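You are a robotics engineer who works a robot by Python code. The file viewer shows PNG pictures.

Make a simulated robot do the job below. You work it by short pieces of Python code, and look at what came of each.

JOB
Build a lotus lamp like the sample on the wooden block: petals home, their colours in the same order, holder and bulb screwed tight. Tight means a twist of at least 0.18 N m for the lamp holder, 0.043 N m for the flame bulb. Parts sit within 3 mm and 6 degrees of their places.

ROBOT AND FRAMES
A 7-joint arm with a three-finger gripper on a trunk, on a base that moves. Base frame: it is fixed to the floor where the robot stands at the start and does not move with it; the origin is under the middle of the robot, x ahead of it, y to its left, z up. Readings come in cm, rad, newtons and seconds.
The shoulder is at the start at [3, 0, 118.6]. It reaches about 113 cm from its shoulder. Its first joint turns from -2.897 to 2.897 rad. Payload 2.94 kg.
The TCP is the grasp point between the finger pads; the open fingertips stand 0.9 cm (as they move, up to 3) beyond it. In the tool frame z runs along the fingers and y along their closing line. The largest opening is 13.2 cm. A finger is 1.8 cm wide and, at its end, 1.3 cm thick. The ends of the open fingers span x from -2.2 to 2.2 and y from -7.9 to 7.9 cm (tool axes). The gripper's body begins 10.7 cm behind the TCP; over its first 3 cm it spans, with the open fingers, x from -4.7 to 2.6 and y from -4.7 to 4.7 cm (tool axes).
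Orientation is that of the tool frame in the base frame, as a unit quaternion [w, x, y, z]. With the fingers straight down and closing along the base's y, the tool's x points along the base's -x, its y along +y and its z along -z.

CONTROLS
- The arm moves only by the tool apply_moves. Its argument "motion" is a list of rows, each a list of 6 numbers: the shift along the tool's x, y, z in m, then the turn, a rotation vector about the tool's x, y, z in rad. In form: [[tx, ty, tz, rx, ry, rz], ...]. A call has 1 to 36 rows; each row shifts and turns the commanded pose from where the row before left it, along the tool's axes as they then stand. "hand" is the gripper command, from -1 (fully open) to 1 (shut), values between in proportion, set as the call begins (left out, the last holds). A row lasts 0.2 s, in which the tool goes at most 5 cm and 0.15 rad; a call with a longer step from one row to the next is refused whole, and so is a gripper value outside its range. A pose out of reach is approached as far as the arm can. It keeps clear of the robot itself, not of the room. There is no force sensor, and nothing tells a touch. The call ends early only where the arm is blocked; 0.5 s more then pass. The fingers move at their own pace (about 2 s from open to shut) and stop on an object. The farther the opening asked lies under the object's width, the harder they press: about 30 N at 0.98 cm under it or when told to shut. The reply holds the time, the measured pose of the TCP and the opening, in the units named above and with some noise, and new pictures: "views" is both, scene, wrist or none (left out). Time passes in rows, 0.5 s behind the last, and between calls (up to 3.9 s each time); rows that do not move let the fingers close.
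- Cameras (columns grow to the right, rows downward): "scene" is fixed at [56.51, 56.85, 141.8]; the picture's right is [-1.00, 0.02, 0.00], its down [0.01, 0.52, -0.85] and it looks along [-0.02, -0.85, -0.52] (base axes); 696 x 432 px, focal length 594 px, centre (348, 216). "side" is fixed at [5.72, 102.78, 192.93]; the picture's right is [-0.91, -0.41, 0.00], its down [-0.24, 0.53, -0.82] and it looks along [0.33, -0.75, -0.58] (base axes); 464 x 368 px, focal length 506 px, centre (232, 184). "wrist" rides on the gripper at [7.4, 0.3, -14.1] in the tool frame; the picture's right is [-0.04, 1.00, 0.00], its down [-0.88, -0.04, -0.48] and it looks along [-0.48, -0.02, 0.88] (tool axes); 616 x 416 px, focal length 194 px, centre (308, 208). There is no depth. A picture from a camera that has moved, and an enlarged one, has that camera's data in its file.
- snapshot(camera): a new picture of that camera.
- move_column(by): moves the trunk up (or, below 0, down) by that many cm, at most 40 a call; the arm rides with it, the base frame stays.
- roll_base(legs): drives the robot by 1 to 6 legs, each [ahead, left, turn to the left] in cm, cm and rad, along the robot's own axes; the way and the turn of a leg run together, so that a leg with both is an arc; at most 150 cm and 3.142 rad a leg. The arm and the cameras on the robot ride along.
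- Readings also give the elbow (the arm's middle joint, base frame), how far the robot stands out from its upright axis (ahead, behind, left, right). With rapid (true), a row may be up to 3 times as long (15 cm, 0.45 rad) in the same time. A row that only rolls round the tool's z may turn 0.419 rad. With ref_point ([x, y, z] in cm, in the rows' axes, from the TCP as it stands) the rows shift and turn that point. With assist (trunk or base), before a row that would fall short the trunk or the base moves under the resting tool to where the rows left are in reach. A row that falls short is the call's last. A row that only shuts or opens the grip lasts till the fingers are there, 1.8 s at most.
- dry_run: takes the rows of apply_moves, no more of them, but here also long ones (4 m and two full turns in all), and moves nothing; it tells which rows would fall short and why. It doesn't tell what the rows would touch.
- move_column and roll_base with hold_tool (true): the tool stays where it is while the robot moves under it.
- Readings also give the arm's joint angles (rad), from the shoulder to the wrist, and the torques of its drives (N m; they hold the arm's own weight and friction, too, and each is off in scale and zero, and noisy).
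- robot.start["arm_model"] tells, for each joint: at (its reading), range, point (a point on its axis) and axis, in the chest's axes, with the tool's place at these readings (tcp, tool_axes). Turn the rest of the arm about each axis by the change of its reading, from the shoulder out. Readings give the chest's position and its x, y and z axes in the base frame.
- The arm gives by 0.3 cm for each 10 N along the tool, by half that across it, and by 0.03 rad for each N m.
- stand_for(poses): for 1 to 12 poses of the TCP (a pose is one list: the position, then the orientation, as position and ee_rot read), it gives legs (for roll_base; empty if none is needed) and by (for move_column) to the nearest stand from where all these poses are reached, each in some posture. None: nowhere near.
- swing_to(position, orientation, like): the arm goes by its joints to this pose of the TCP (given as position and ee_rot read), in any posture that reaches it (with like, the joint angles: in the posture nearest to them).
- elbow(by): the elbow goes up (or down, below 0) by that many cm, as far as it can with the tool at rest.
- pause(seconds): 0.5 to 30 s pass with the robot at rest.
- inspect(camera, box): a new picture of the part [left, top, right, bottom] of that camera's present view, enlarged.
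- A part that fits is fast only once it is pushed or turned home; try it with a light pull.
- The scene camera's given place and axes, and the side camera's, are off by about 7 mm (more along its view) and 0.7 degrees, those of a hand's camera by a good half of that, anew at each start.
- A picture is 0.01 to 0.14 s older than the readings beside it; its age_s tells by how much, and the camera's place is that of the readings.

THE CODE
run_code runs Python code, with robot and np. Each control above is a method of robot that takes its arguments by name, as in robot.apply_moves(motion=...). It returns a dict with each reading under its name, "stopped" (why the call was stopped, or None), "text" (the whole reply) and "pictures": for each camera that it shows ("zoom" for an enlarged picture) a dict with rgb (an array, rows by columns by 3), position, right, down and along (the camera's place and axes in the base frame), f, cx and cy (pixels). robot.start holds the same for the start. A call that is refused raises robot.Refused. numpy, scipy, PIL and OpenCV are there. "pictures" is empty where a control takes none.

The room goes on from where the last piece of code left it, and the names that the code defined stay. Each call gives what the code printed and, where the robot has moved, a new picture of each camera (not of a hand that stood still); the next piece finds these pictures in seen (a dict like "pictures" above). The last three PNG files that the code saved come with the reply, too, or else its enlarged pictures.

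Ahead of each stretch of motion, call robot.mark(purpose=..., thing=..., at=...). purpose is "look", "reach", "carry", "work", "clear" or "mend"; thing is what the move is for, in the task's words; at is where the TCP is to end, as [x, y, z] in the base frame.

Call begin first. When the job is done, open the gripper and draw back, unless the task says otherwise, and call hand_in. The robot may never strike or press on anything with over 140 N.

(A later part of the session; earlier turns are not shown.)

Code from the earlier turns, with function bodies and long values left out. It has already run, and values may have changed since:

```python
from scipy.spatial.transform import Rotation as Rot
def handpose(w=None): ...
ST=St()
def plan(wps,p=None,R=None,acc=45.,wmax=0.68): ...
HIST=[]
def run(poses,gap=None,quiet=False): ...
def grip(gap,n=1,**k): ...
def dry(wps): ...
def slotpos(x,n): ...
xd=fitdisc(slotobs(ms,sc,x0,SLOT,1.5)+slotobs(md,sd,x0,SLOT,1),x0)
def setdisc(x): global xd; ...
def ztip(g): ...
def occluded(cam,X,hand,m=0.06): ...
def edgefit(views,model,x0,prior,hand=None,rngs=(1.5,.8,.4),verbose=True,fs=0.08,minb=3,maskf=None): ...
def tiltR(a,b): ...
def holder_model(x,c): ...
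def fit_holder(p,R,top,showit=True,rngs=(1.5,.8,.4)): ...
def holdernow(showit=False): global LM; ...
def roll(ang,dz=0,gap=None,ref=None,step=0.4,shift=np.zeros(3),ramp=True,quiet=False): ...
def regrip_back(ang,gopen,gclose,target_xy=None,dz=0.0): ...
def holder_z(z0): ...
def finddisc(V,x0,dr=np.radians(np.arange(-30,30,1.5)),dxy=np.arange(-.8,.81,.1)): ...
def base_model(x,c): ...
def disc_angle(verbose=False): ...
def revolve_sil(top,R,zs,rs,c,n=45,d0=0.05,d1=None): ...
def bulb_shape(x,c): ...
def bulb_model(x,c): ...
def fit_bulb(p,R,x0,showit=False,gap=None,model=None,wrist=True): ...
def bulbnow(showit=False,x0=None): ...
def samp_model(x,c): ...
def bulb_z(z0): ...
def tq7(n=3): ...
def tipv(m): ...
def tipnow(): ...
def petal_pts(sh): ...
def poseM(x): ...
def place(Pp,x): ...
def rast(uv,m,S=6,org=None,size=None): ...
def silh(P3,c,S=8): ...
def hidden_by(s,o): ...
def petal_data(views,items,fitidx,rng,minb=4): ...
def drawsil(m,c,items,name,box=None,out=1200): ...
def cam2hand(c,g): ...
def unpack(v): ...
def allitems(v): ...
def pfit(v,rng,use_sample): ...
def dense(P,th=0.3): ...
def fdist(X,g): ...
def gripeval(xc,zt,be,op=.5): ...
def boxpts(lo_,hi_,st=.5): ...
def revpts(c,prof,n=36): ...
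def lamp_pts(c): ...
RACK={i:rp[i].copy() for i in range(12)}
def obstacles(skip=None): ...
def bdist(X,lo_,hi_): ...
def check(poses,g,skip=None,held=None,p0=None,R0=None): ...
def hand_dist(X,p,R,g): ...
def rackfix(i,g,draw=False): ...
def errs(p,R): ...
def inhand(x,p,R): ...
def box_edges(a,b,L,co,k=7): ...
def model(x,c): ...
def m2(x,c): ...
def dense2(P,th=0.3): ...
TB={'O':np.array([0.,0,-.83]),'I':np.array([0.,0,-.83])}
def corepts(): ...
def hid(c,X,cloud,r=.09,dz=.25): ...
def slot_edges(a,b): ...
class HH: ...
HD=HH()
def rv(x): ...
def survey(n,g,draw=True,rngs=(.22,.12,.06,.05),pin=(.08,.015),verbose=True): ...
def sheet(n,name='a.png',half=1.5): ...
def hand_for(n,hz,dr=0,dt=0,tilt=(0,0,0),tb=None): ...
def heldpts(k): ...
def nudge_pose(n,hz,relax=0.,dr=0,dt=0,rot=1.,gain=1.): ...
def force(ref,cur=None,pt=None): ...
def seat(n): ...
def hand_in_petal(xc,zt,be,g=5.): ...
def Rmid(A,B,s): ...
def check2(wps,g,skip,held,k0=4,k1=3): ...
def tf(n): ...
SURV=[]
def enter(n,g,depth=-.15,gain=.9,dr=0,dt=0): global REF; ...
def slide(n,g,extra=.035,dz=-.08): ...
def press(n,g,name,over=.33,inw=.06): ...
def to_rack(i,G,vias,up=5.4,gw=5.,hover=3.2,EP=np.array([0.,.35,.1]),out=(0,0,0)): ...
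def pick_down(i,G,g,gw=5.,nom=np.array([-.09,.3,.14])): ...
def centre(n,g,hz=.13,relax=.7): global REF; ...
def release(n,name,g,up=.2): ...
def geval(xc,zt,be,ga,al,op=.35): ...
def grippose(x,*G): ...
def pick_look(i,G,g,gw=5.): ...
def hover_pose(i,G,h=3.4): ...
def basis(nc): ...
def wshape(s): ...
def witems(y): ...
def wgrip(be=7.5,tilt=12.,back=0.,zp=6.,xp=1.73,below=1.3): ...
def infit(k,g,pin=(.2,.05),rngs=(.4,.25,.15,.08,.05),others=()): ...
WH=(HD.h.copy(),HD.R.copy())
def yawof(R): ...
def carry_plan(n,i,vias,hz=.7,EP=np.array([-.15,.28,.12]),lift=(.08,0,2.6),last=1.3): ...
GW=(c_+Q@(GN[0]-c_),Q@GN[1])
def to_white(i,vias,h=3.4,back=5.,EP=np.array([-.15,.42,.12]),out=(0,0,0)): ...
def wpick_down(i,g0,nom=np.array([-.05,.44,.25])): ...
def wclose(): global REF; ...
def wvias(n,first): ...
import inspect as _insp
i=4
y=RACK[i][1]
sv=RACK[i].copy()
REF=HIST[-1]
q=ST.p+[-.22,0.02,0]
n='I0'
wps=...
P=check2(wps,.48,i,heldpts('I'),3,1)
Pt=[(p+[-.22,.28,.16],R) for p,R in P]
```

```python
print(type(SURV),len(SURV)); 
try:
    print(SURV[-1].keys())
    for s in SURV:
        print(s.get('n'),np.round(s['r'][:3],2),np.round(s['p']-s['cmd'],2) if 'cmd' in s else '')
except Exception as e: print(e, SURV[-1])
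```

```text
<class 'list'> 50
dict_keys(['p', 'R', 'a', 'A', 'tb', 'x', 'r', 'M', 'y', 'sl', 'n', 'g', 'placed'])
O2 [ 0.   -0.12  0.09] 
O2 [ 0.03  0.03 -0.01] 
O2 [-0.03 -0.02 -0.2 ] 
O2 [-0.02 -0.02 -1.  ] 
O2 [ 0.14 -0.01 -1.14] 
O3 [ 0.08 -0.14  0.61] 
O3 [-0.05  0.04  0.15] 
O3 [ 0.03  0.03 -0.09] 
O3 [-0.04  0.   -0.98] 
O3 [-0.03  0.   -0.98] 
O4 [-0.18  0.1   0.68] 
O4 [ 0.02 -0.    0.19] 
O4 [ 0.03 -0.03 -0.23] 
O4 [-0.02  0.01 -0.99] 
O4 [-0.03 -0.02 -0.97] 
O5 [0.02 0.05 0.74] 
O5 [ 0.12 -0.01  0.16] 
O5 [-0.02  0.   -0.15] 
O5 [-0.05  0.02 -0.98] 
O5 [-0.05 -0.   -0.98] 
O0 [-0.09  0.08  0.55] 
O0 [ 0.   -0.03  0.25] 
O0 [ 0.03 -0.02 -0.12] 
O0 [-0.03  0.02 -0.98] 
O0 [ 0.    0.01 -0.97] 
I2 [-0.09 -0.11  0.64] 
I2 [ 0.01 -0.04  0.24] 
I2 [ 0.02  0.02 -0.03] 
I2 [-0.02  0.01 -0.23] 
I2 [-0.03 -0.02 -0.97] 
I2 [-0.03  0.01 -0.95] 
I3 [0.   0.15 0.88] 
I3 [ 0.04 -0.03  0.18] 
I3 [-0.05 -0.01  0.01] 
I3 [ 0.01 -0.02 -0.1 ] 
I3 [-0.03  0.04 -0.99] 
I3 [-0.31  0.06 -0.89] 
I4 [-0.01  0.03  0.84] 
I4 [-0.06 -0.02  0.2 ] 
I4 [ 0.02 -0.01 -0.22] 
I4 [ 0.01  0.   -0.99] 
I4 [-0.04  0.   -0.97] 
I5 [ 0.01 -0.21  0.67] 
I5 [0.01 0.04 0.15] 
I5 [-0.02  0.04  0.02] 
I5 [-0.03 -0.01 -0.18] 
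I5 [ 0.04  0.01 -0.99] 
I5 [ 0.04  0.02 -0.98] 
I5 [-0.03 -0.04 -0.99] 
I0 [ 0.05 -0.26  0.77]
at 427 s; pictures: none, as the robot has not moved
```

```python
for s in SURV:
    d=[np.linalg.norm(h['p']+[-.15,.3,.15]-s['p']) for h in HIST]
    # nearest record by measured hand
    k=int(np.argmin([np.linalg.norm(h['hp']-s['p'])+ (0 if abs(np.linalg.norm(Rot.from_matrix(h['hR'].T@s['R']).as_rotvec()))<.03 else 9) for h in HIST]))
    if -.5<s['r'][2]<1: print(s['n'],np.round(s['r'][:3],2),np.round(s['p']-HIST[k]['p'],2))
```

```text
O2 [ 0.   -0.12  0.09] [-0.2   0.22 -0.07]
O2 [ 0.03  0.03 -0.01] [-0.25  0.18  0.07]
O2 [-0.03 -0.02 -0.2 ] [-0.24  0.21 -0.03]
O3 [ 0.08 -0.14  0.61] [-0.31  0.34 -0.05]
O3 [-0.05  0.04  0.15] [-0.22  0.29 -0.03]
O3 [ 0.03  0.03 -0.09] [-0.24  0.27  0.04]
O4 [-0.18  0.1   0.68] [-0.12  0.44 -0.01]
O4 [ 0.02 -0.    0.19] [-0.14  0.32  0.04]
O4 [ 0.03 -0.03 -0.23] [-0.18  0.3  -0.  ]
O5 [0.02 0.05 0.74] [-0.08  0.3   0.03]
O5 [ 0.12 -0.01  0.16] [-0.06  0.26  0.07]
O5 [-0.02  0.   -0.15] [-0.13  0.28  0.09]
O0 [-0.09  0.08  0.55] [-0.2   0.26 -0.11]
O0 [ 0.   -0.03  0.25] [-0.18  0.26  0.04]
O0 [ 0.03 -0.02 -0.12] [-0.17  0.29  0.05]
I2 [-0.09 -0.11  0.64] [-0.1   0.46 -0.08]
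I2 [ 0.01 -0.04  0.24] [-0.16  0.46  0.06]
I2 [ 0.02  0.02 -0.03] [-0.18  0.4   0.15]
I2 [-0.02  0.01 -0.23] [-0.17  0.36  0.02]
I3 [0.   0.15 0.88] [-0.22  0.42  0.12]
I3 [ 0.04 -0.03  0.18] [-0.29  0.36  0.15]
I3 [-0.05 -0.01  0.01] [-0.28  0.43  0.31]
I3 [ 0.01 -0.02 -0.1 ] [-0.28  0.47  0.19]
I4 [-0.01  0.03  0.84] [-0.3   0.32  0.21]
I4 [-0.06 -0.02  0.2 ] [-0.33  0.37  0.24]
I4 [ 0.02 -0.01 -0.22] [-0.28  0.32  0.16]
I5 [ 0.01 -0.21  0.67] [-0.17  0.13  0.15]
I5 [0.01 0.04 0.15] [-0.17  0.25  0.15]
I5 [-0.02  0.04  0.02] [-0.26  0.4   0.4 ]
I5 [-0.03 -0.01 -0.18] [-0.27  0.32  0.2 ]
I0 [ 0.05 -0.26  0.77] [0.11 0.21 0.05]
at 427 s; pictures: none, as the robot has not moved
```

```python
NOM=np.array([-.13,.29,.08]); r=centre(n,.48,hz=.16,relax=.65)
```

```text
cmd [-0.131  0.012 -0.627]
t 427.9 rows 2 hand [ 60.309   5.688 103.648] err [0.015 0.353 0.089] rot err mrad [-2.4 -0.7 -7.6] gap 0.51 q [-0.154, 0.03, 0.62, 1.721, -0.396, 0.843, 1.25] tq [0.97, -20.51, -17.58, -10.28, -0.38, 0.41, -0.04] 
I0 tab-slot [ 0.035 -0.06   0.211] tilt deg [ 0.22 -0.19  0.34] +- [0.011 0.009 0.018] [0.33 0.32 0.39]
    sw26:0.02 tw32:0.03 bw59:0.14 sS19:0.01 tS31:0.09 bS25:0.08 ss17:0.05 ts33:0.02 bs29:0.02 | dhand [ 0.03 -0.11  0.01] inhand [-0.01  0.01 -0.01] [-0.1 -0.1 -0.3] tb [ 0.057  0.006 -0.772] disc [-0.001 -0.007 -0.007] [-1.2  2.1  1.2] slot [0.226 0.424] true-cmd [0.042 0.238 0.104]
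at 428 s; pictures: scene, wrist, side, a.png
```

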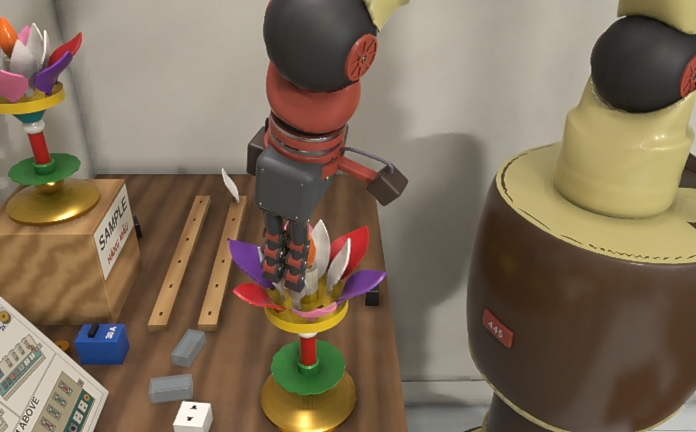

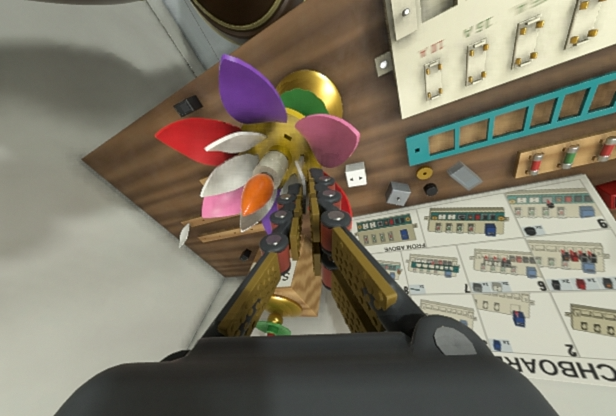

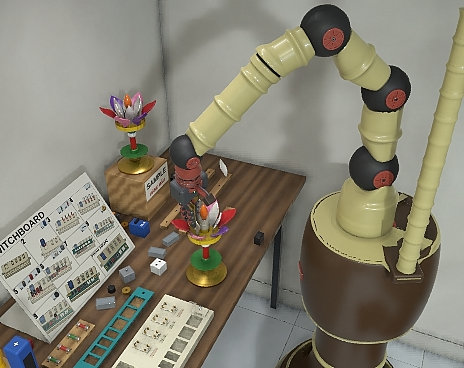

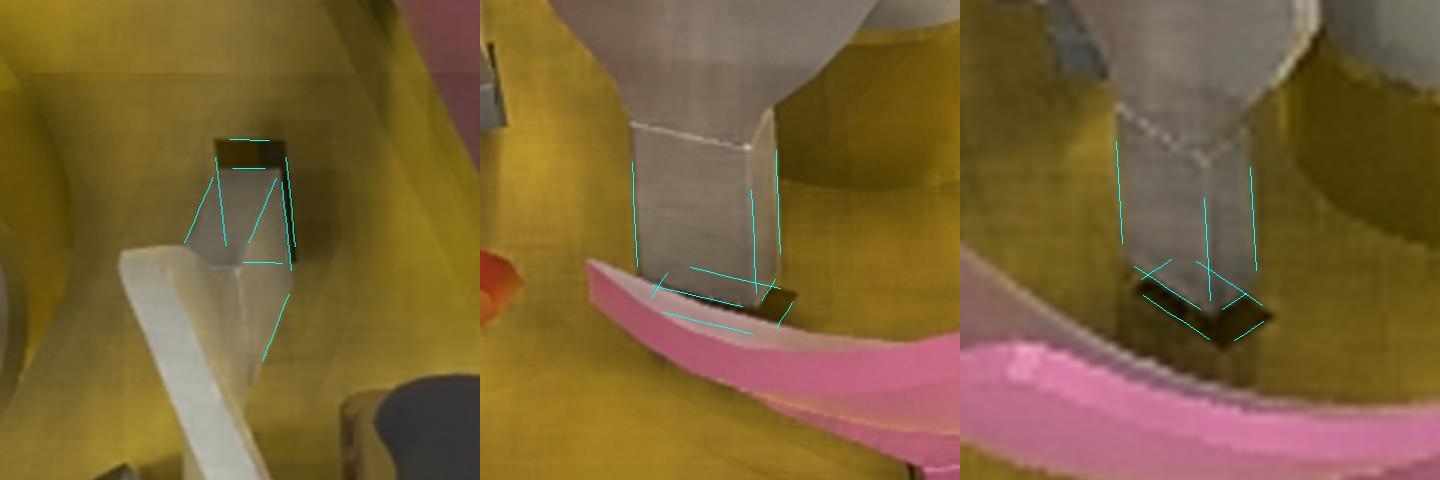

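```python
r,F=enter(n,.48,depth=-.16,gain=.8)
```

```text
cmd [-0.056 -0.01  -0.371]
t 428.7 rows 3 hand [ 59.947   5.631 103.203] err [-0.291  0.306  0.016] rot err mrad [-2.7 -1.1 -5.6] gap 0.51 q [-0.155, 0.031, 0.627, 1.724, -0.4, 0.834, 1.258] tq [0.11, -20.33, -17.59, -10.24, -0.47, 0.42, -0.01] 
I0 tab-slot [0.357 0.481 0.104] tilt deg [ 0.6  -0.12  0.51] +- [0.025 0.02  0.042] [0.36 0.36 0.59]
    sw10:0.12 tw29:0.07 bw60:0.14 sS16:0.01 tS9:0.14 bS9:0.34 ss5:0.02 ts31:0.07 bs28:0.11 | dhand [0.   0.44 0.4 ] inhand [ 0.   -0.01  0.01] [0.  0.3 0.1] tb [ 0.068  0.004 -0.781] disc [-0.007  0.011  0.012] [ 0.9  0.  -2.3] slot [0.227 0.429] true-cmd [-0.288  0.743  0.412]
force r,t,z [0.1 0.1 0. ]
at 429 s; pictures: scene, wrist, side, a.png
```

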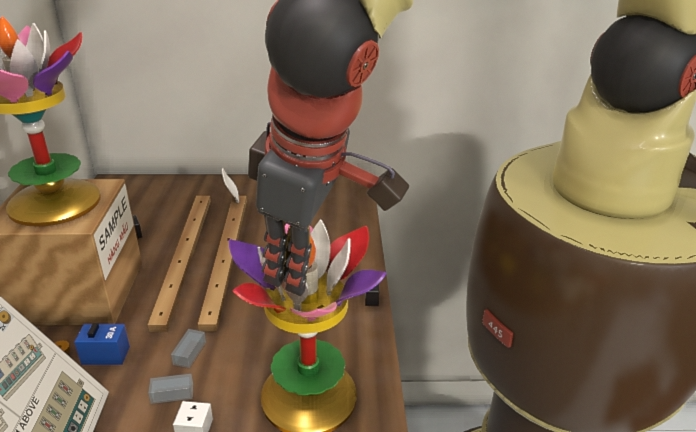

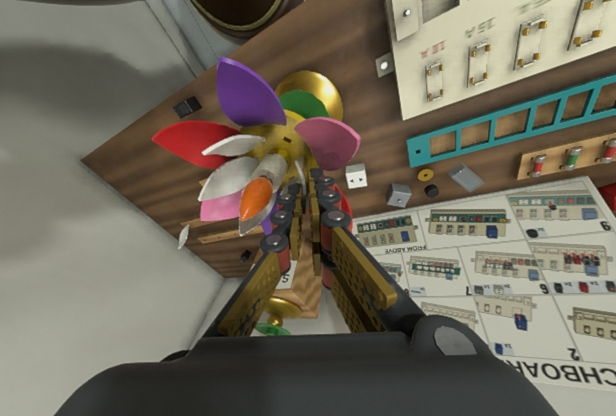

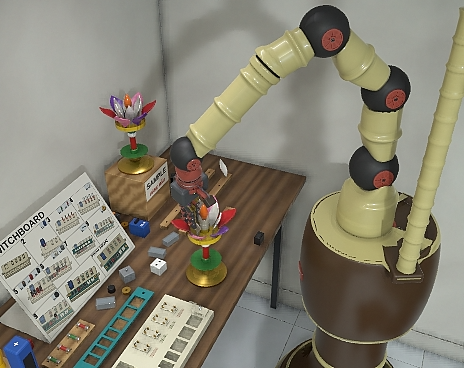

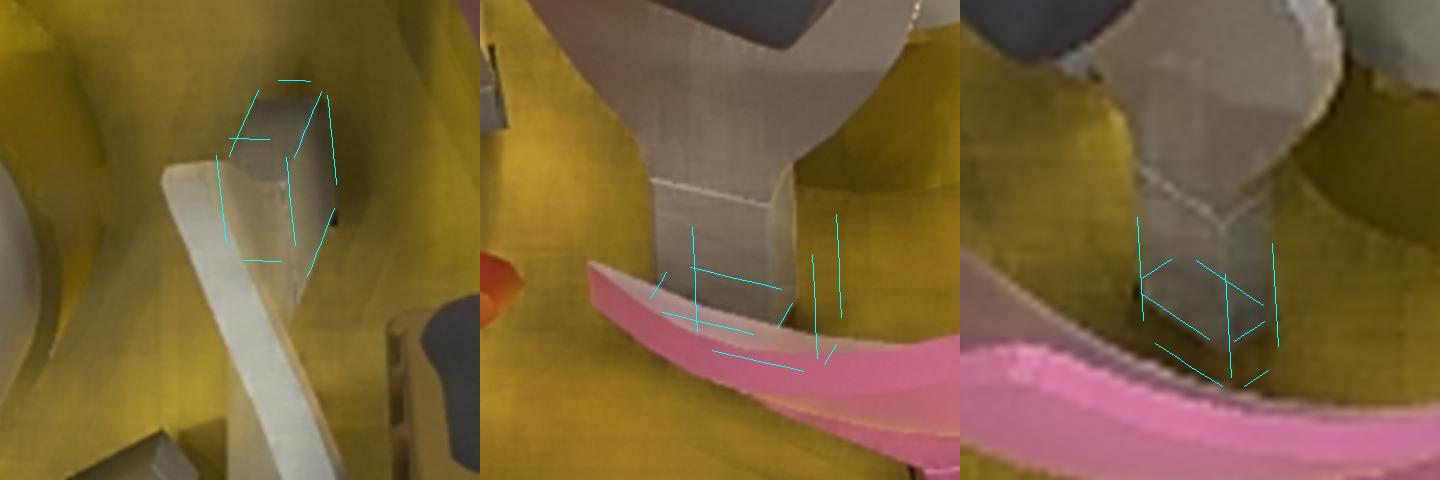

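```python
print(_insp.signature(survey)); 
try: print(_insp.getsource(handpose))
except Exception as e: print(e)
SURV.pop(); L=SURV[-1]; HD.h,HD.R=L['R'].T@(L['a']-L['p']),L['R'].T@L['A']
for _ in range(3): print(handpose()[0]-ST.p)
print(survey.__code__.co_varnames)
```

```text
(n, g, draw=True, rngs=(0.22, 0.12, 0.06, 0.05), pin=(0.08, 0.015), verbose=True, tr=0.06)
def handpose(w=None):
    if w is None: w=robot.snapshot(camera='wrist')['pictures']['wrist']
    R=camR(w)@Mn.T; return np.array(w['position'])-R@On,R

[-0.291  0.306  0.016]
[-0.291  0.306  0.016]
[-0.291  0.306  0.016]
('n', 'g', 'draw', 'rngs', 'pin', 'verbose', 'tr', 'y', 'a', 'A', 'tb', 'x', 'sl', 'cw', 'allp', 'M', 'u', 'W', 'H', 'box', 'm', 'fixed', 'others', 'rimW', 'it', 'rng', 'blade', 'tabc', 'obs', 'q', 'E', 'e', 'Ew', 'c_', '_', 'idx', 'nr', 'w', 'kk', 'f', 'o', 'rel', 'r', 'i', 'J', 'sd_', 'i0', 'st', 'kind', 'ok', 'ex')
at 429 s; pictures: none, as the robot has not moved
```

```python
_hp=handpose
def resurvey(n,g,tc,**k):
    global handpose
    handpose=lambda w=None:(ST.p+np.array(tc),_hp(w)[1])
    try: return survey(n,g,**k)
    finally: handpose=_hp
r=resurvey(n,.48,[-.02,.25,.08],pin=(.03,.01),rngs=(.12,.08,.06,.05)); F=tf(n)
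```

```text
I0 tab-slot [0.402 0.507 0.04 ] tilt deg [ 0.92 -1.    0.51] +- [0.025 0.02  0.036] [0.38 0.37 0.62]
    sw9:0.04 tw29:0.12 bw59:0.15 sS16:0.01 tS12:0.28 bS7:0.24 ss6:0.03 ts25:0.07 bs29:0.08 | dhand [-0.   -0.08 -0.04] inhand [ 0.01 -0.02  0.01] [0.1 0.2 0.3] tb [ 0.067  0.003 -0.78 ] disc [-0.011  0.002  0.009] [ 0.8 -0.4 -4.3] slot [0.227 0.429] true-cmd [-0.29   0.663  0.373]
force r,t,z [0.1 0.1 0. ]
at 429 s; pictures: a.png
```

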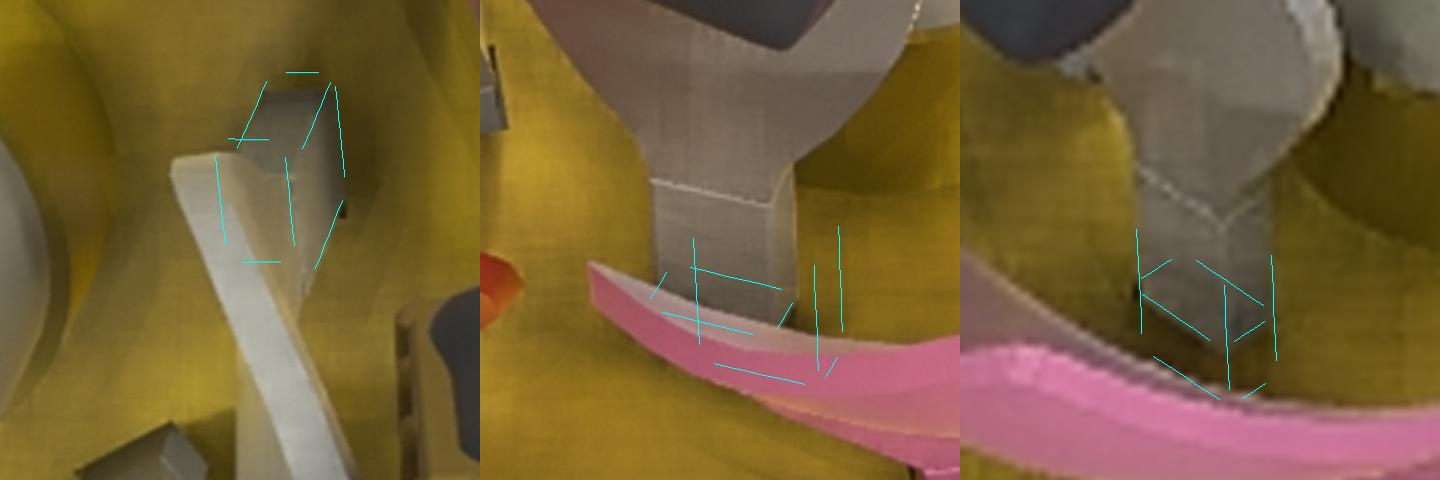

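```python
import dis
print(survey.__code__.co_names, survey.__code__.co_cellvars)
ins=list(dis.get_instructions(survey))[:70]
print(' '.join(f"{k.opname.split('_')[0][:2]}:{k.argrepr}" for k in ins if k.argrepr))
print(survey.__globals__ is globals())
```

```text
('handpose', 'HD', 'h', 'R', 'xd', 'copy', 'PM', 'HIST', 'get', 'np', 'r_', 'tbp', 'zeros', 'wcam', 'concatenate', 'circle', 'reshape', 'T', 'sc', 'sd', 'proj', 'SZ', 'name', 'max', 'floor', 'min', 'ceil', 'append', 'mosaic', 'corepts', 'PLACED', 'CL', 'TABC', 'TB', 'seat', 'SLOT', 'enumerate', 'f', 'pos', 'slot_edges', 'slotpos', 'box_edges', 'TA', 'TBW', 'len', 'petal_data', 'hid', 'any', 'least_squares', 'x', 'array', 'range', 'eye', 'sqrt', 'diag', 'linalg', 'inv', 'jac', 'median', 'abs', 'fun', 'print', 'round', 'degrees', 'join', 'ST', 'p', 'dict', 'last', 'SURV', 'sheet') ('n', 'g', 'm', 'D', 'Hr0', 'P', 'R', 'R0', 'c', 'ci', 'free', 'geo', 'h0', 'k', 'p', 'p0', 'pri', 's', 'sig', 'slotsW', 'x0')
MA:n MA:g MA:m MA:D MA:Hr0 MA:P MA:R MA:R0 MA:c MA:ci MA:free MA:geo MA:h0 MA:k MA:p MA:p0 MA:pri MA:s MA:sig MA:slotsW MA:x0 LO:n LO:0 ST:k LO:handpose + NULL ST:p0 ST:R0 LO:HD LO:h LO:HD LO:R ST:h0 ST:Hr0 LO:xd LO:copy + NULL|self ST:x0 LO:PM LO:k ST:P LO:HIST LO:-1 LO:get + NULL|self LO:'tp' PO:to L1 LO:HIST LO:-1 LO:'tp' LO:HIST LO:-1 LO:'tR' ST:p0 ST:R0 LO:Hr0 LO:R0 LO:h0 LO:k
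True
at 429 s; pictures: none, as the robot has not moved
```

```python
def resurvey(n,g,tc,back=1,**k):
    for _ in range(back): SURV.pop()
    L=SURV[-1]; HD.h,HD.R=L['R'].T@(L['a']-L['p']),L['R'].T@L['A']
    HIST[-1]['tp']=ST.p+np.array(tc); HIST[-1]['tR']=handpose()[1]
    return survey(n,g,**k)
r=resurvey(n,.48,[-.04,.25,.08],pin=(.03,.01),rngs=(.12,.08,.06,.05)); F=tf(n)
```

```text
I0 tab-slot [ 0.     0.049 -0.231] tilt deg [ 0.58 -0.2   0.24] +- [0.012 0.011 0.026] [0.38 0.3  0.41]
    sw30:0.02 tw14:0.06 bw57:0.09 sS17:0.01 tS14:0.08 bS23:0.09 ss16:0.02 ts15:0.01 bs29:0.03 | dhand [ 0.03  0.01 -0.02] inhand [ 0.01 -0.    0.02] [-0.   0.4 -0.1] tb [ 0.067  0.006 -0.779] disc [ 0.008  0.003 -0.006] [-1.   2.6  4.8] slot [0.226 0.426] true-cmd [-0.009  0.259  0.058]
force r,t,z [0.1 0.1 0. ]
at 429 s; pictures: a.png
```

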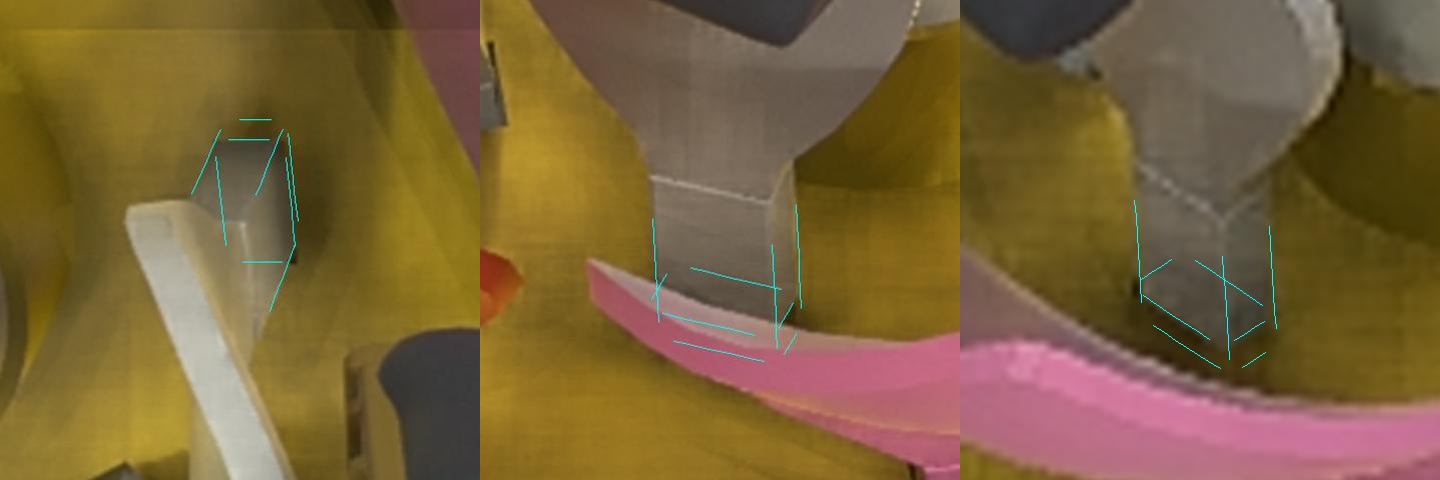

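```python
HD.last['r'][1]=.025
r,F=press(n,.48,'white',over=.28,inw=0.02)
```

```text
force r,t,z [0.1 0.1 0. ]
t 429.9 rows 5 hand [ 60.081   5.44  102.56 ] err [-0.167  0.142  0.421] rot err mrad [-2.6 -3.1 -7. ] gap 0.51 q [-0.155, 0.04, 0.635, 1.723, -0.407, 0.819, 1.265] tq [0.15, -17.61, -15.22, -8.34, -0.4, 0.23, 0.02] 
I0 tab-slot [ 0.022 -0.005 -1.006] tilt deg [ 0.22 -0.08  1.3 ] +- [0.026 0.029 0.03 ] [0.49 0.42 0.7 ]
    sw29:0.02 bw58:0.27 sS19:0.01 bS23:0.05 ss16:0.02 bs31:0.02 | dhand [ 0.16  0.13 -0.07] inhand [-0.01  0.02  0.02] [-0.  -0.4 -1. ] tb [ 0.067 -0.    -0.779] disc [ 0.005  0.001 -0.006] [-1.   3.3  3. ] slot [0.226 0.425] true-cmd [-0.005  0.271  0.351]
force r,t,z [-0.4 -0.5 -5.6]
at 430 s; pictures: scene, wrist, side, a.png
```

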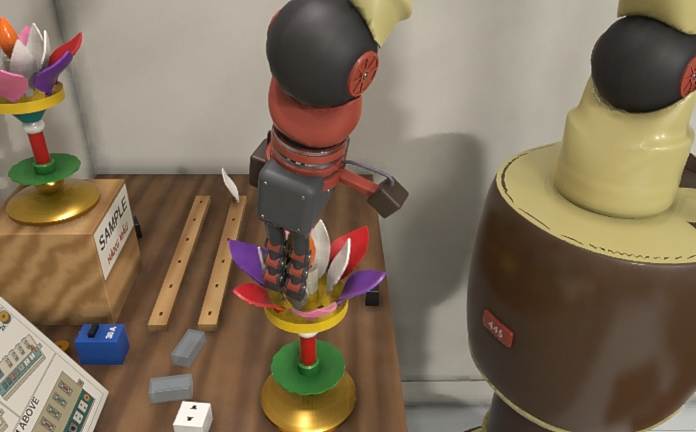

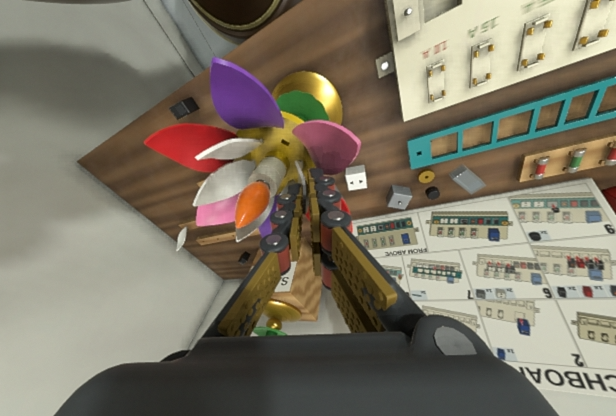

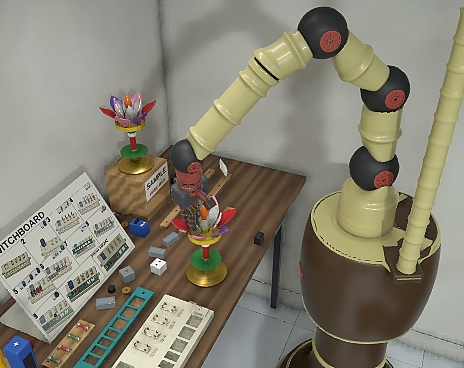

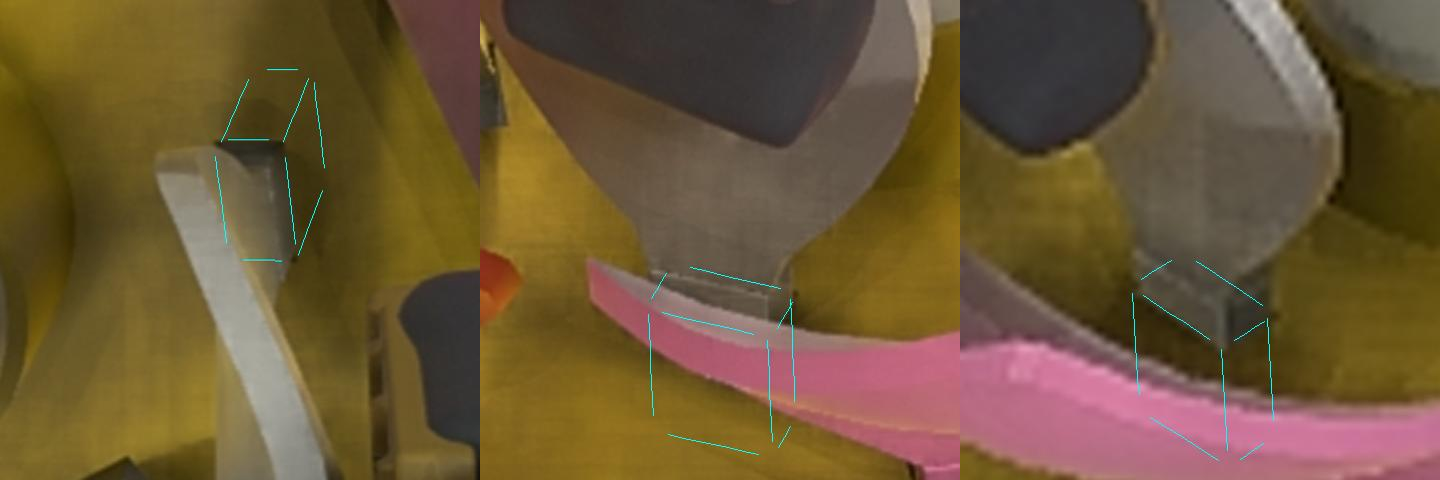

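```python
r=release(n,'white',1.6); print(xd.round(3))
x_=xd.copy(); x_[:5]=[58.716,1.282,95.844,0,0.002]; setdisc(x_); TB['I']=np.array([0.068,0,-0.785])
i=5; y=RACK[i][1]
wps,pg=to_white(i,[((64.5,5.5,108.6),0.12,16,2.5),((68.5,-3,108.3),0.32,22,4),((72.5,y+4,97),.92,23.5,4)],out=ST.R[:,1]*[.5,.5,0])
P=check2(wps,1.6,i,None,3,0); check(P[:4],1.6); dry(wps); print(pg)
print(np.array([p for p,R in P]).round(1))
```

```text
t 430.7 rows 2 hand [ 60.148   5.621 102.389] err [-0.093  0.312  0.05 ] rot err mrad [-5.2 -2.2 -4.4] gap 1.6 q [-0.159, 0.042, 0.635, 1.723, -0.408, 0.822, 1.269] tq [0.91, -21.42, -17.84, -9.71, -0.45, 0.23, -0.05] 
I0 tab-slot [-0.035  0.017 -0.995] tilt deg [-0.08  3.72 -0.13] +- [0.024 0.034 0.034] [0.61 0.32 0.43]
    sw26:0.02 bw114:0.16 sS19:0.01 bS18:0.04 ss16:0.03 bs27:0.02 | dhand [0.04 0.03 0.05] inhand [ 0.07 -0.04  0.06] [ 0.1  0.2 -0.1] tb [ 0.067 -0.    -0.779] disc [ 0.005  0.007 -0.005] [-0.9  5.1  3.3] slot [0.227 0.425] true-cmd [-0.05   0.341  0.099]
[58.72   1.289 95.841 -0.001  0.006  0.692]
clear (fingers, body, held) {'lamp': [3.9, 9.0], 'own': [0.63, 8.83], 'O5': [2.98, 9.0], 'I5': [2.52, 9.0], 'I0': [2.75, 9.0]}
clear (fingers, body, held) {'lamp': [0.65, 5.15], 'O1': [0.95, 6.61], 'O0': [1.29, 8.37], 'I5': [1.57, 7.78], 'I0': [-0.03, 6.13]}
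21 every row is in reach
[ 76.181 -48.186  86.422]
[[ 60.3   5.5 103.2]
 [ 60.5   6.  105.1]
 [ 60.8   6.3 106.9]
 [ 63.1   5.8 108.1]
 [ 65.5   3.4 108.5]
 [ 67.3  -0.5 108.4]
 [ 68.6  -4.7 107.8]
 [ 69.1  -9.1 106.6]
 [ 69.5 -13.5 105.4]
 [ 69.9 -18.  104.2]
 [ 70.4 -22.4 103. ]
 [ 70.8 -26.8 101.8]
 [ 71.2 -31.3 100.6]
 [ 71.7 -35.7  99.4]
 [ 72.1 -40.1  98.2]
 [ 72.8 -43.8  96.8]
 [ 74.  -46.   95.3]
 [ 75.5 -47.8  93.5]
 [ 76.3 -48.5  91.9]
 [ 76.8 -48.6  90.5]
 [ 77.  -48.6  89.6]]
at 431 s; pictures: scene, wrist, side, a.png
```

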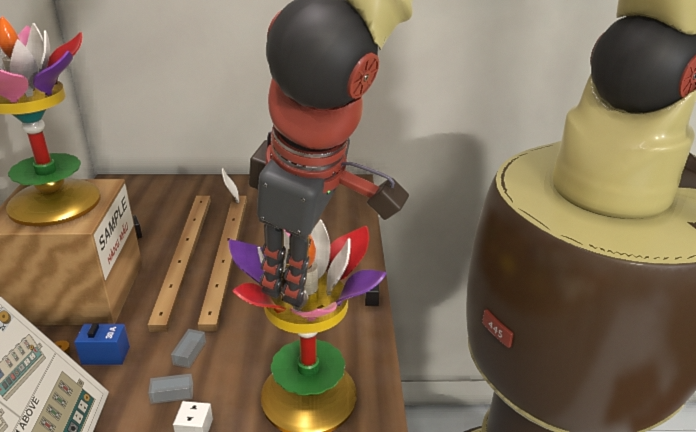

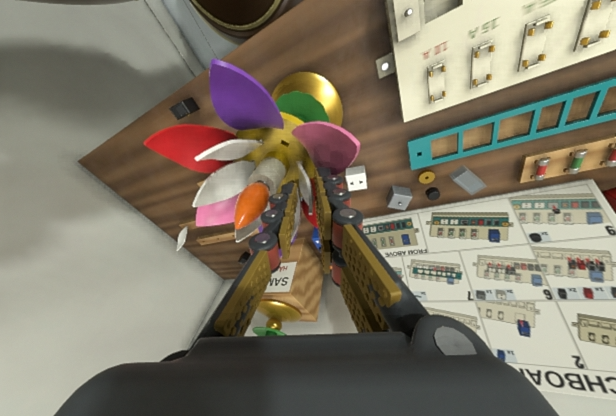

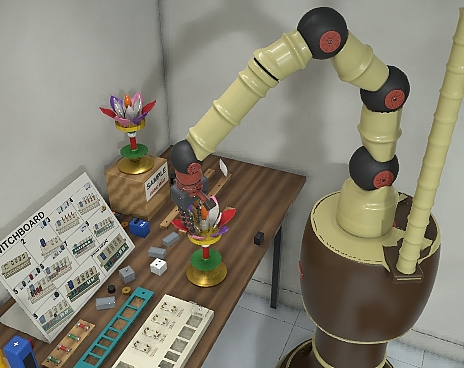

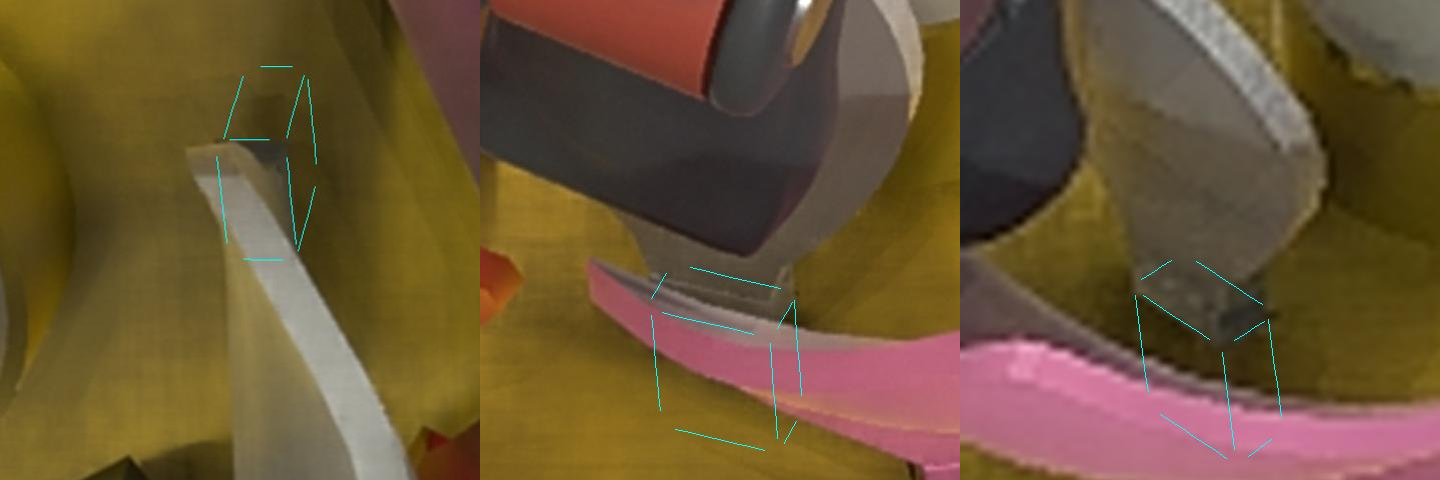

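```python
P=plan(wps); tc=np.array([-.05,.34,.1]); Pt=[(p+tc,R) for p,R in P]
check(Pt[:4],1.6,None,None,ST.p+tc,ST.R); check(Pt[4:],1.6,i,None,*Pt[3])
```

```text
clear (fingers, body, held) {'lamp': [1.07, 5.37], 'O1': [0.86, 6.73], 'O0': [1.25, 8.58], 'I5': [1.78, 8.0], 'I0': [0.25, 6.32]}
clear (fingers, body, held) {'own': [0.59, 8.98], 'O5': [3.01, 9.0], 'I5': [2.66, 9.0], 'I0': [2.79, 9.0]}
at 431 s; pictures: none, as the robot has not moved
```

```python
robot.mark(purpose='reach',thing='white petal',at=[float(v) for v in pg])
run(P); x=wpick_down(i,1.6,nom=np.array([-.12,.3,.36]))
```

```text
t 436.0 rows 21 hand [ 76.829 -48.363  89.832] err [-0.182  0.243  0.198] rot err mrad [ 1.7 -2.7 -0.8] gap 1.6 q [0.838, 0.723, 0.482, 1.075, -0.326, 0.997, 1.365] tq [-0.03, -36.09, -21.45, -10.63, -0.56, 0.42, -0.02] 
petal 5 shift [-0.025  0.137 -0.117  0.007 -0.004 -0.011] 122 0.52
e [-0.16  0.11  0.32] correction [-0.72  0.15 -3.55]
t 437.2 rows 4 hand [ 76.001 -48.266  86.505] err [-0.288  0.195  0.421] rot err mrad [-2.9  1.2  2.2] gap 1.6 q [0.84, 0.749, 0.508, 1.079, -0.337, 0.948, 1.391] tq [0.31, -36.24, -21.05, -9.96, -0.41, 0.35, -0.14] 
petal 5 shift [-0.024 -0.019 -0.033 -0.001 -0.    -0.003] 118 0.46
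hand off the planned grip [-0.163 -0.061  0.104] [ 0.2  -0.02 -0.3 ]
at 437 s; pictures: scene, wrist, side, b.png
```

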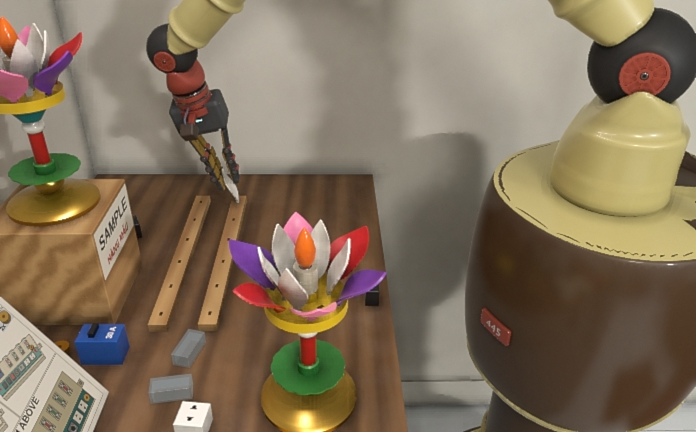

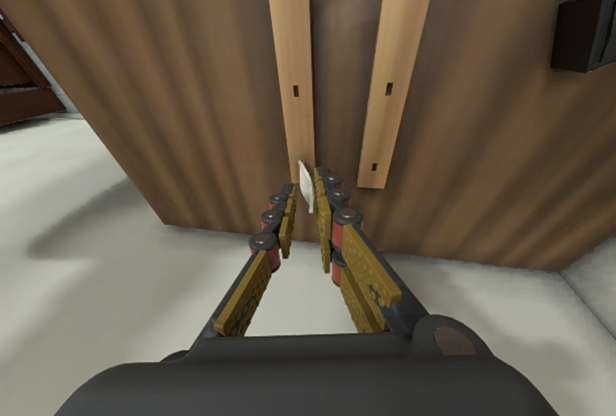

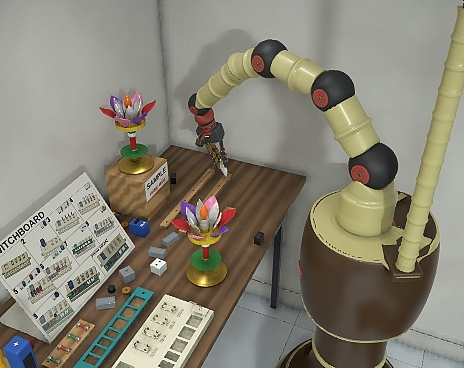

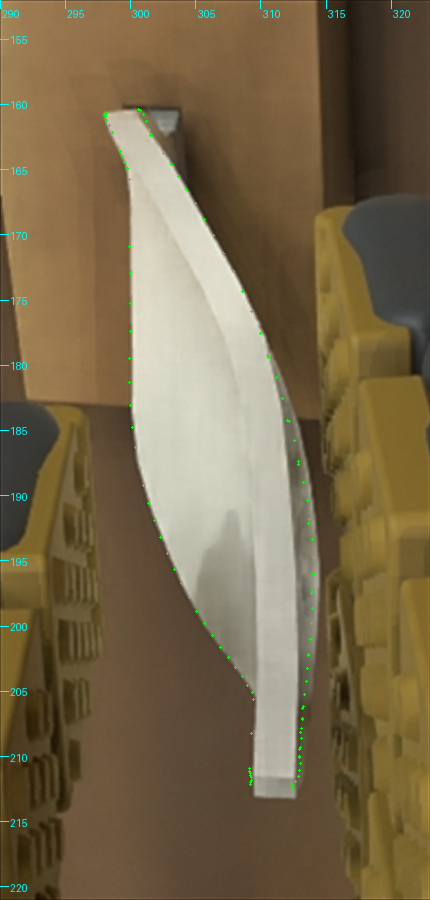

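```python
grip(0,1)
L=[s for s in SURV if s['n']=='I4'][1]; HD.h,HD.R=L['R'].T@(L['a']-L['p']),L['R'].T@L['A']; print(HD.h.round(3))
n='I1'; EPn=np.array([-.1,.36,.04])
e=slotpos(xd,n)[1][:,0]
vias=[((73.5,y+1.5,97),0,.1,16,4),((60,-14,112.5),0,.6,23,4),((53.8,-1.5,113),0,.88,20,3),(tuple(e*1.3+[0,0,8.4]),1,1,14,1.8),(tuple(e*.4+[0,0,4.5]),1,1,11,1.5)]
wps=carry_plan(n,i,vias,EP=EPn,lift=(0,0,2.4))
P=plan(wps); Pt=[(p+EPn,R) for p,R in P]; check(Pt[4:],.48,i,heldpts('I'),*Pt[3]); dry(wps)
print(np.array([p for p,R in P]).round(1))
```

```text
t 438.1 rows 1 hand [ 75.963 -48.309  86.37 ] err [-0.325  0.151  0.285] rot err mrad [-3.5  0.6  0.7] gap 0.48 q [0.841, 0.752, 0.506, 1.075, -0.337, 0.948, 1.391] tq [0.79, -36.21, -20.44, -9.65, -0.49, 0.62, -0.02] 
[ 1.422 -0.58   7.092]
end [ 55.91   4.42 104.29] yaw -1.59 0.63
clear (fingers, body, held) {'lamp': [1.42, 6.25, 0.71], 'O1': [2.72, 9.0, 1.38], 'O2': [2.29, 7.81, 1.41], 'O3': [4.91, 9.0, 3.48], 'O0': [4.86, 9.0, 3.48], 'I2': [1.9, 7.17, 0.84], 'I3': [5.44, 8.46, 2.2], 'I5': [5.17, 9.0, 3.65], 'I0': [1.67, 8.78, 0.84]}
26 every row is in reach
[[ 76.3 -48.5  86.9]
 [ 76.3 -48.5  88. ]
 [ 75.9 -48.3  89.5]
 [ 75.  -47.8  92.3]
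 [ 74.  -47.   95.2]
 [ 72.8 -45.1  97.6]
 [ 71.2 -41.4  99.6]
 [ 69.7 -37.6 101.4]
 [ 68.1 -33.7 103.2]
 [ 66.5 -29.9 105. ]
 [ 64.9 -26.  106.8]
 [ 63.4 -22.2 108.6]
 [ 61.8 -18.3 110.5]
 [ 60.2 -14.7 111.9]
 [ 58.8 -11.6 112.6]
 [ 57.5  -8.9 112.7]
 [ 56.1  -6.2 112.8]
 [ 54.8  -3.5 112.9]
 [ 54.2  -0.7 112.9]
 [ 54.5   2.1 112.8]
 [ 55.    4.6 112.5]
 [ 55.4   5.  110.6]
 [ 55.7   4.7 108.5]
 [ 55.8   4.5 106.5]
 [ 55.9   4.4 105.1]
 [ 55.9   4.4 104.3]]
at 438 s; pictures: scene, wrist, side
```

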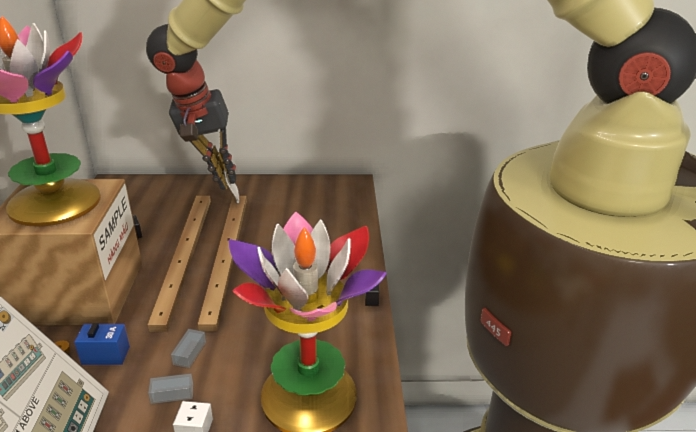

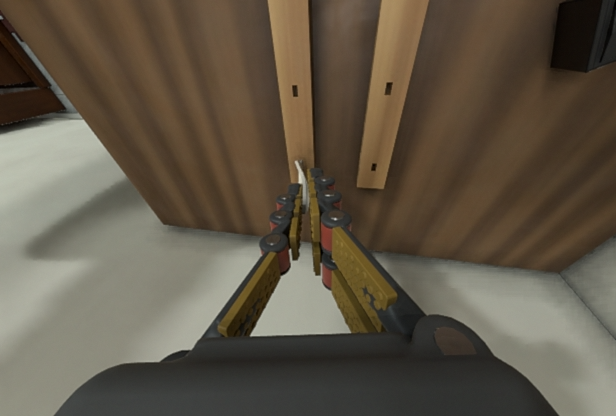

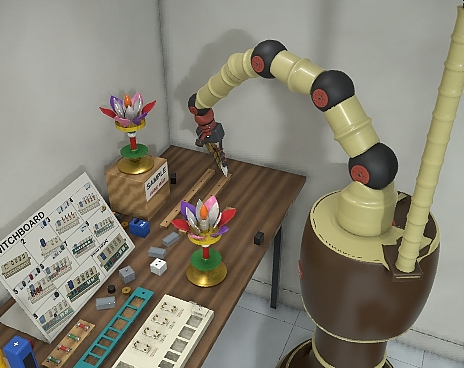

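```python
check(Pt[12:21],.48,i,heldpts('I'),*Pt[11])
robot.mark(purpose='carry',thing='white petal',at=[float(v) for v in hand_for(n,-1)[0]])
run(P); del RACK[i]; HD.tbp=np.array([.015,.008,.015]); r=survey(n,.48,tr=.09,pin=(.12,.012))
```

```text
clear (fingers, body, held) {'lamp': [5.94, 9.0, 2.14], 'I2': [6.7, 9.0, 2.02], 'I3': [7.08, 9.0, 2.2]}
t 444.4 rows 26 hand [ 55.71    4.739 104.448] err [-0.201  0.318  0.158] rot err mrad [-4.5  2.6 -6.7] gap 0.48 q [-0.124, -0.213, 0.651, 2.0, -0.36, 0.504, 0.222] tq [-0.37, -14.46, -15.55, -10.84, -0.35, -0.34, 0.0] 
I1 tab-slot [0.008 0.143 0.94 ] tilt deg [ 0.65 -0.1  -0.65] +- [0.007 0.007 0.007] [0.32 0.3  0.51]
    sw12:0.01 tw31:0.04 bw56:0.22 sS15:0.01 tS33:0.03 bS19:0.07 ss5:0.03 ts33:0.05 bs12:0.07 | dhand [ 0.05 -0.03  0.02] inhand [-0.02  0.03 -0.08] [-0.1  0.4  0.3] tb [ 0.062 -0.005 -0.764] disc [ 0.002 -0.    -0.   ] [ 0.1 -0.2 -1.7] slot [0.227 0.428] true-cmd [-0.153  0.286  0.176]
at 444 s; pictures: scene, wrist, side, a.png
```

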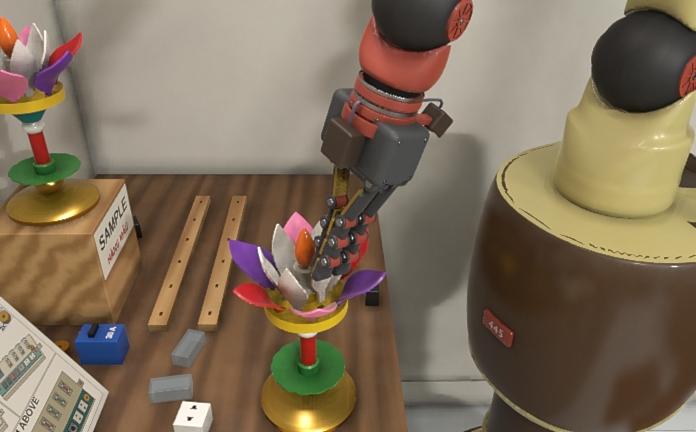

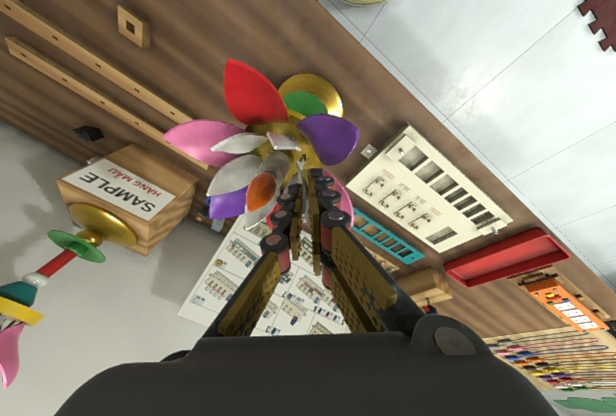

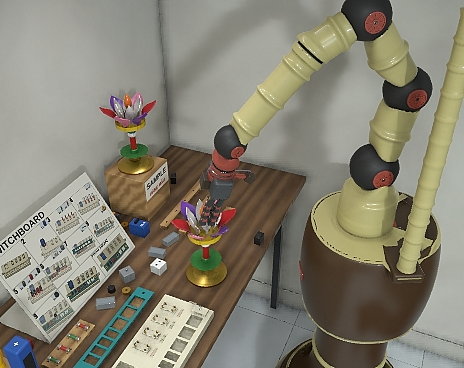

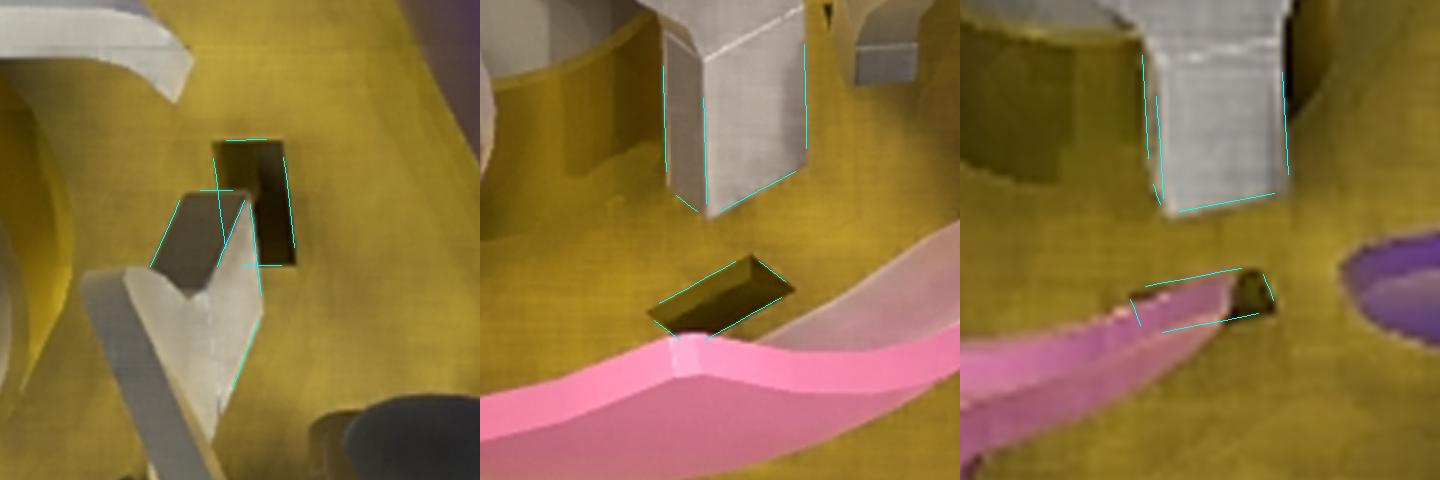

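```python
NOM=np.array([-.13,.32,.1]); r=centre(n,.48,hz=.15,relax=.5)
```

```text
cmd [ 0.01   0.01  -0.755]
t 445.4 rows 3 hand [ 55.625   4.663 103.71 ] err [-0.295  0.232  0.175] rot err mrad [-3.4 -5.1  0.4] gap 0.48 q [-0.122, -0.22, 0.67, 2.009, -0.387, 0.464, 0.234] tq [0.27, -13.37, -15.91, -10.61, -0.28, -0.38, -0.06] 
I1 tab-slot [-0.101 -0.015  0.253] tilt deg [-0.36  0.21  0.36] +- [0.012 0.006 0.008] [0.31 0.29 0.53]
    sw11:0.03 tw31:0.07 bw55:0.21 sS7:0.02 tS33:0.02 bS19:0.08 ss3:0.03 ts24:0.02 bs11:0.07 | dhand [ 0.16 -0.    0.05] inhand [ 0.01 -0.   -0.02] [-0.1  0.1  0. ] tb [ 0.061 -0.003 -0.762] disc [0.002 0.009 0.005] [ 0.1  0.6 -1.4] slot [0.228 0.429] true-cmd [-0.132  0.229  0.221]
at 445 s; pictures: scene, wrist, side, a.png
```

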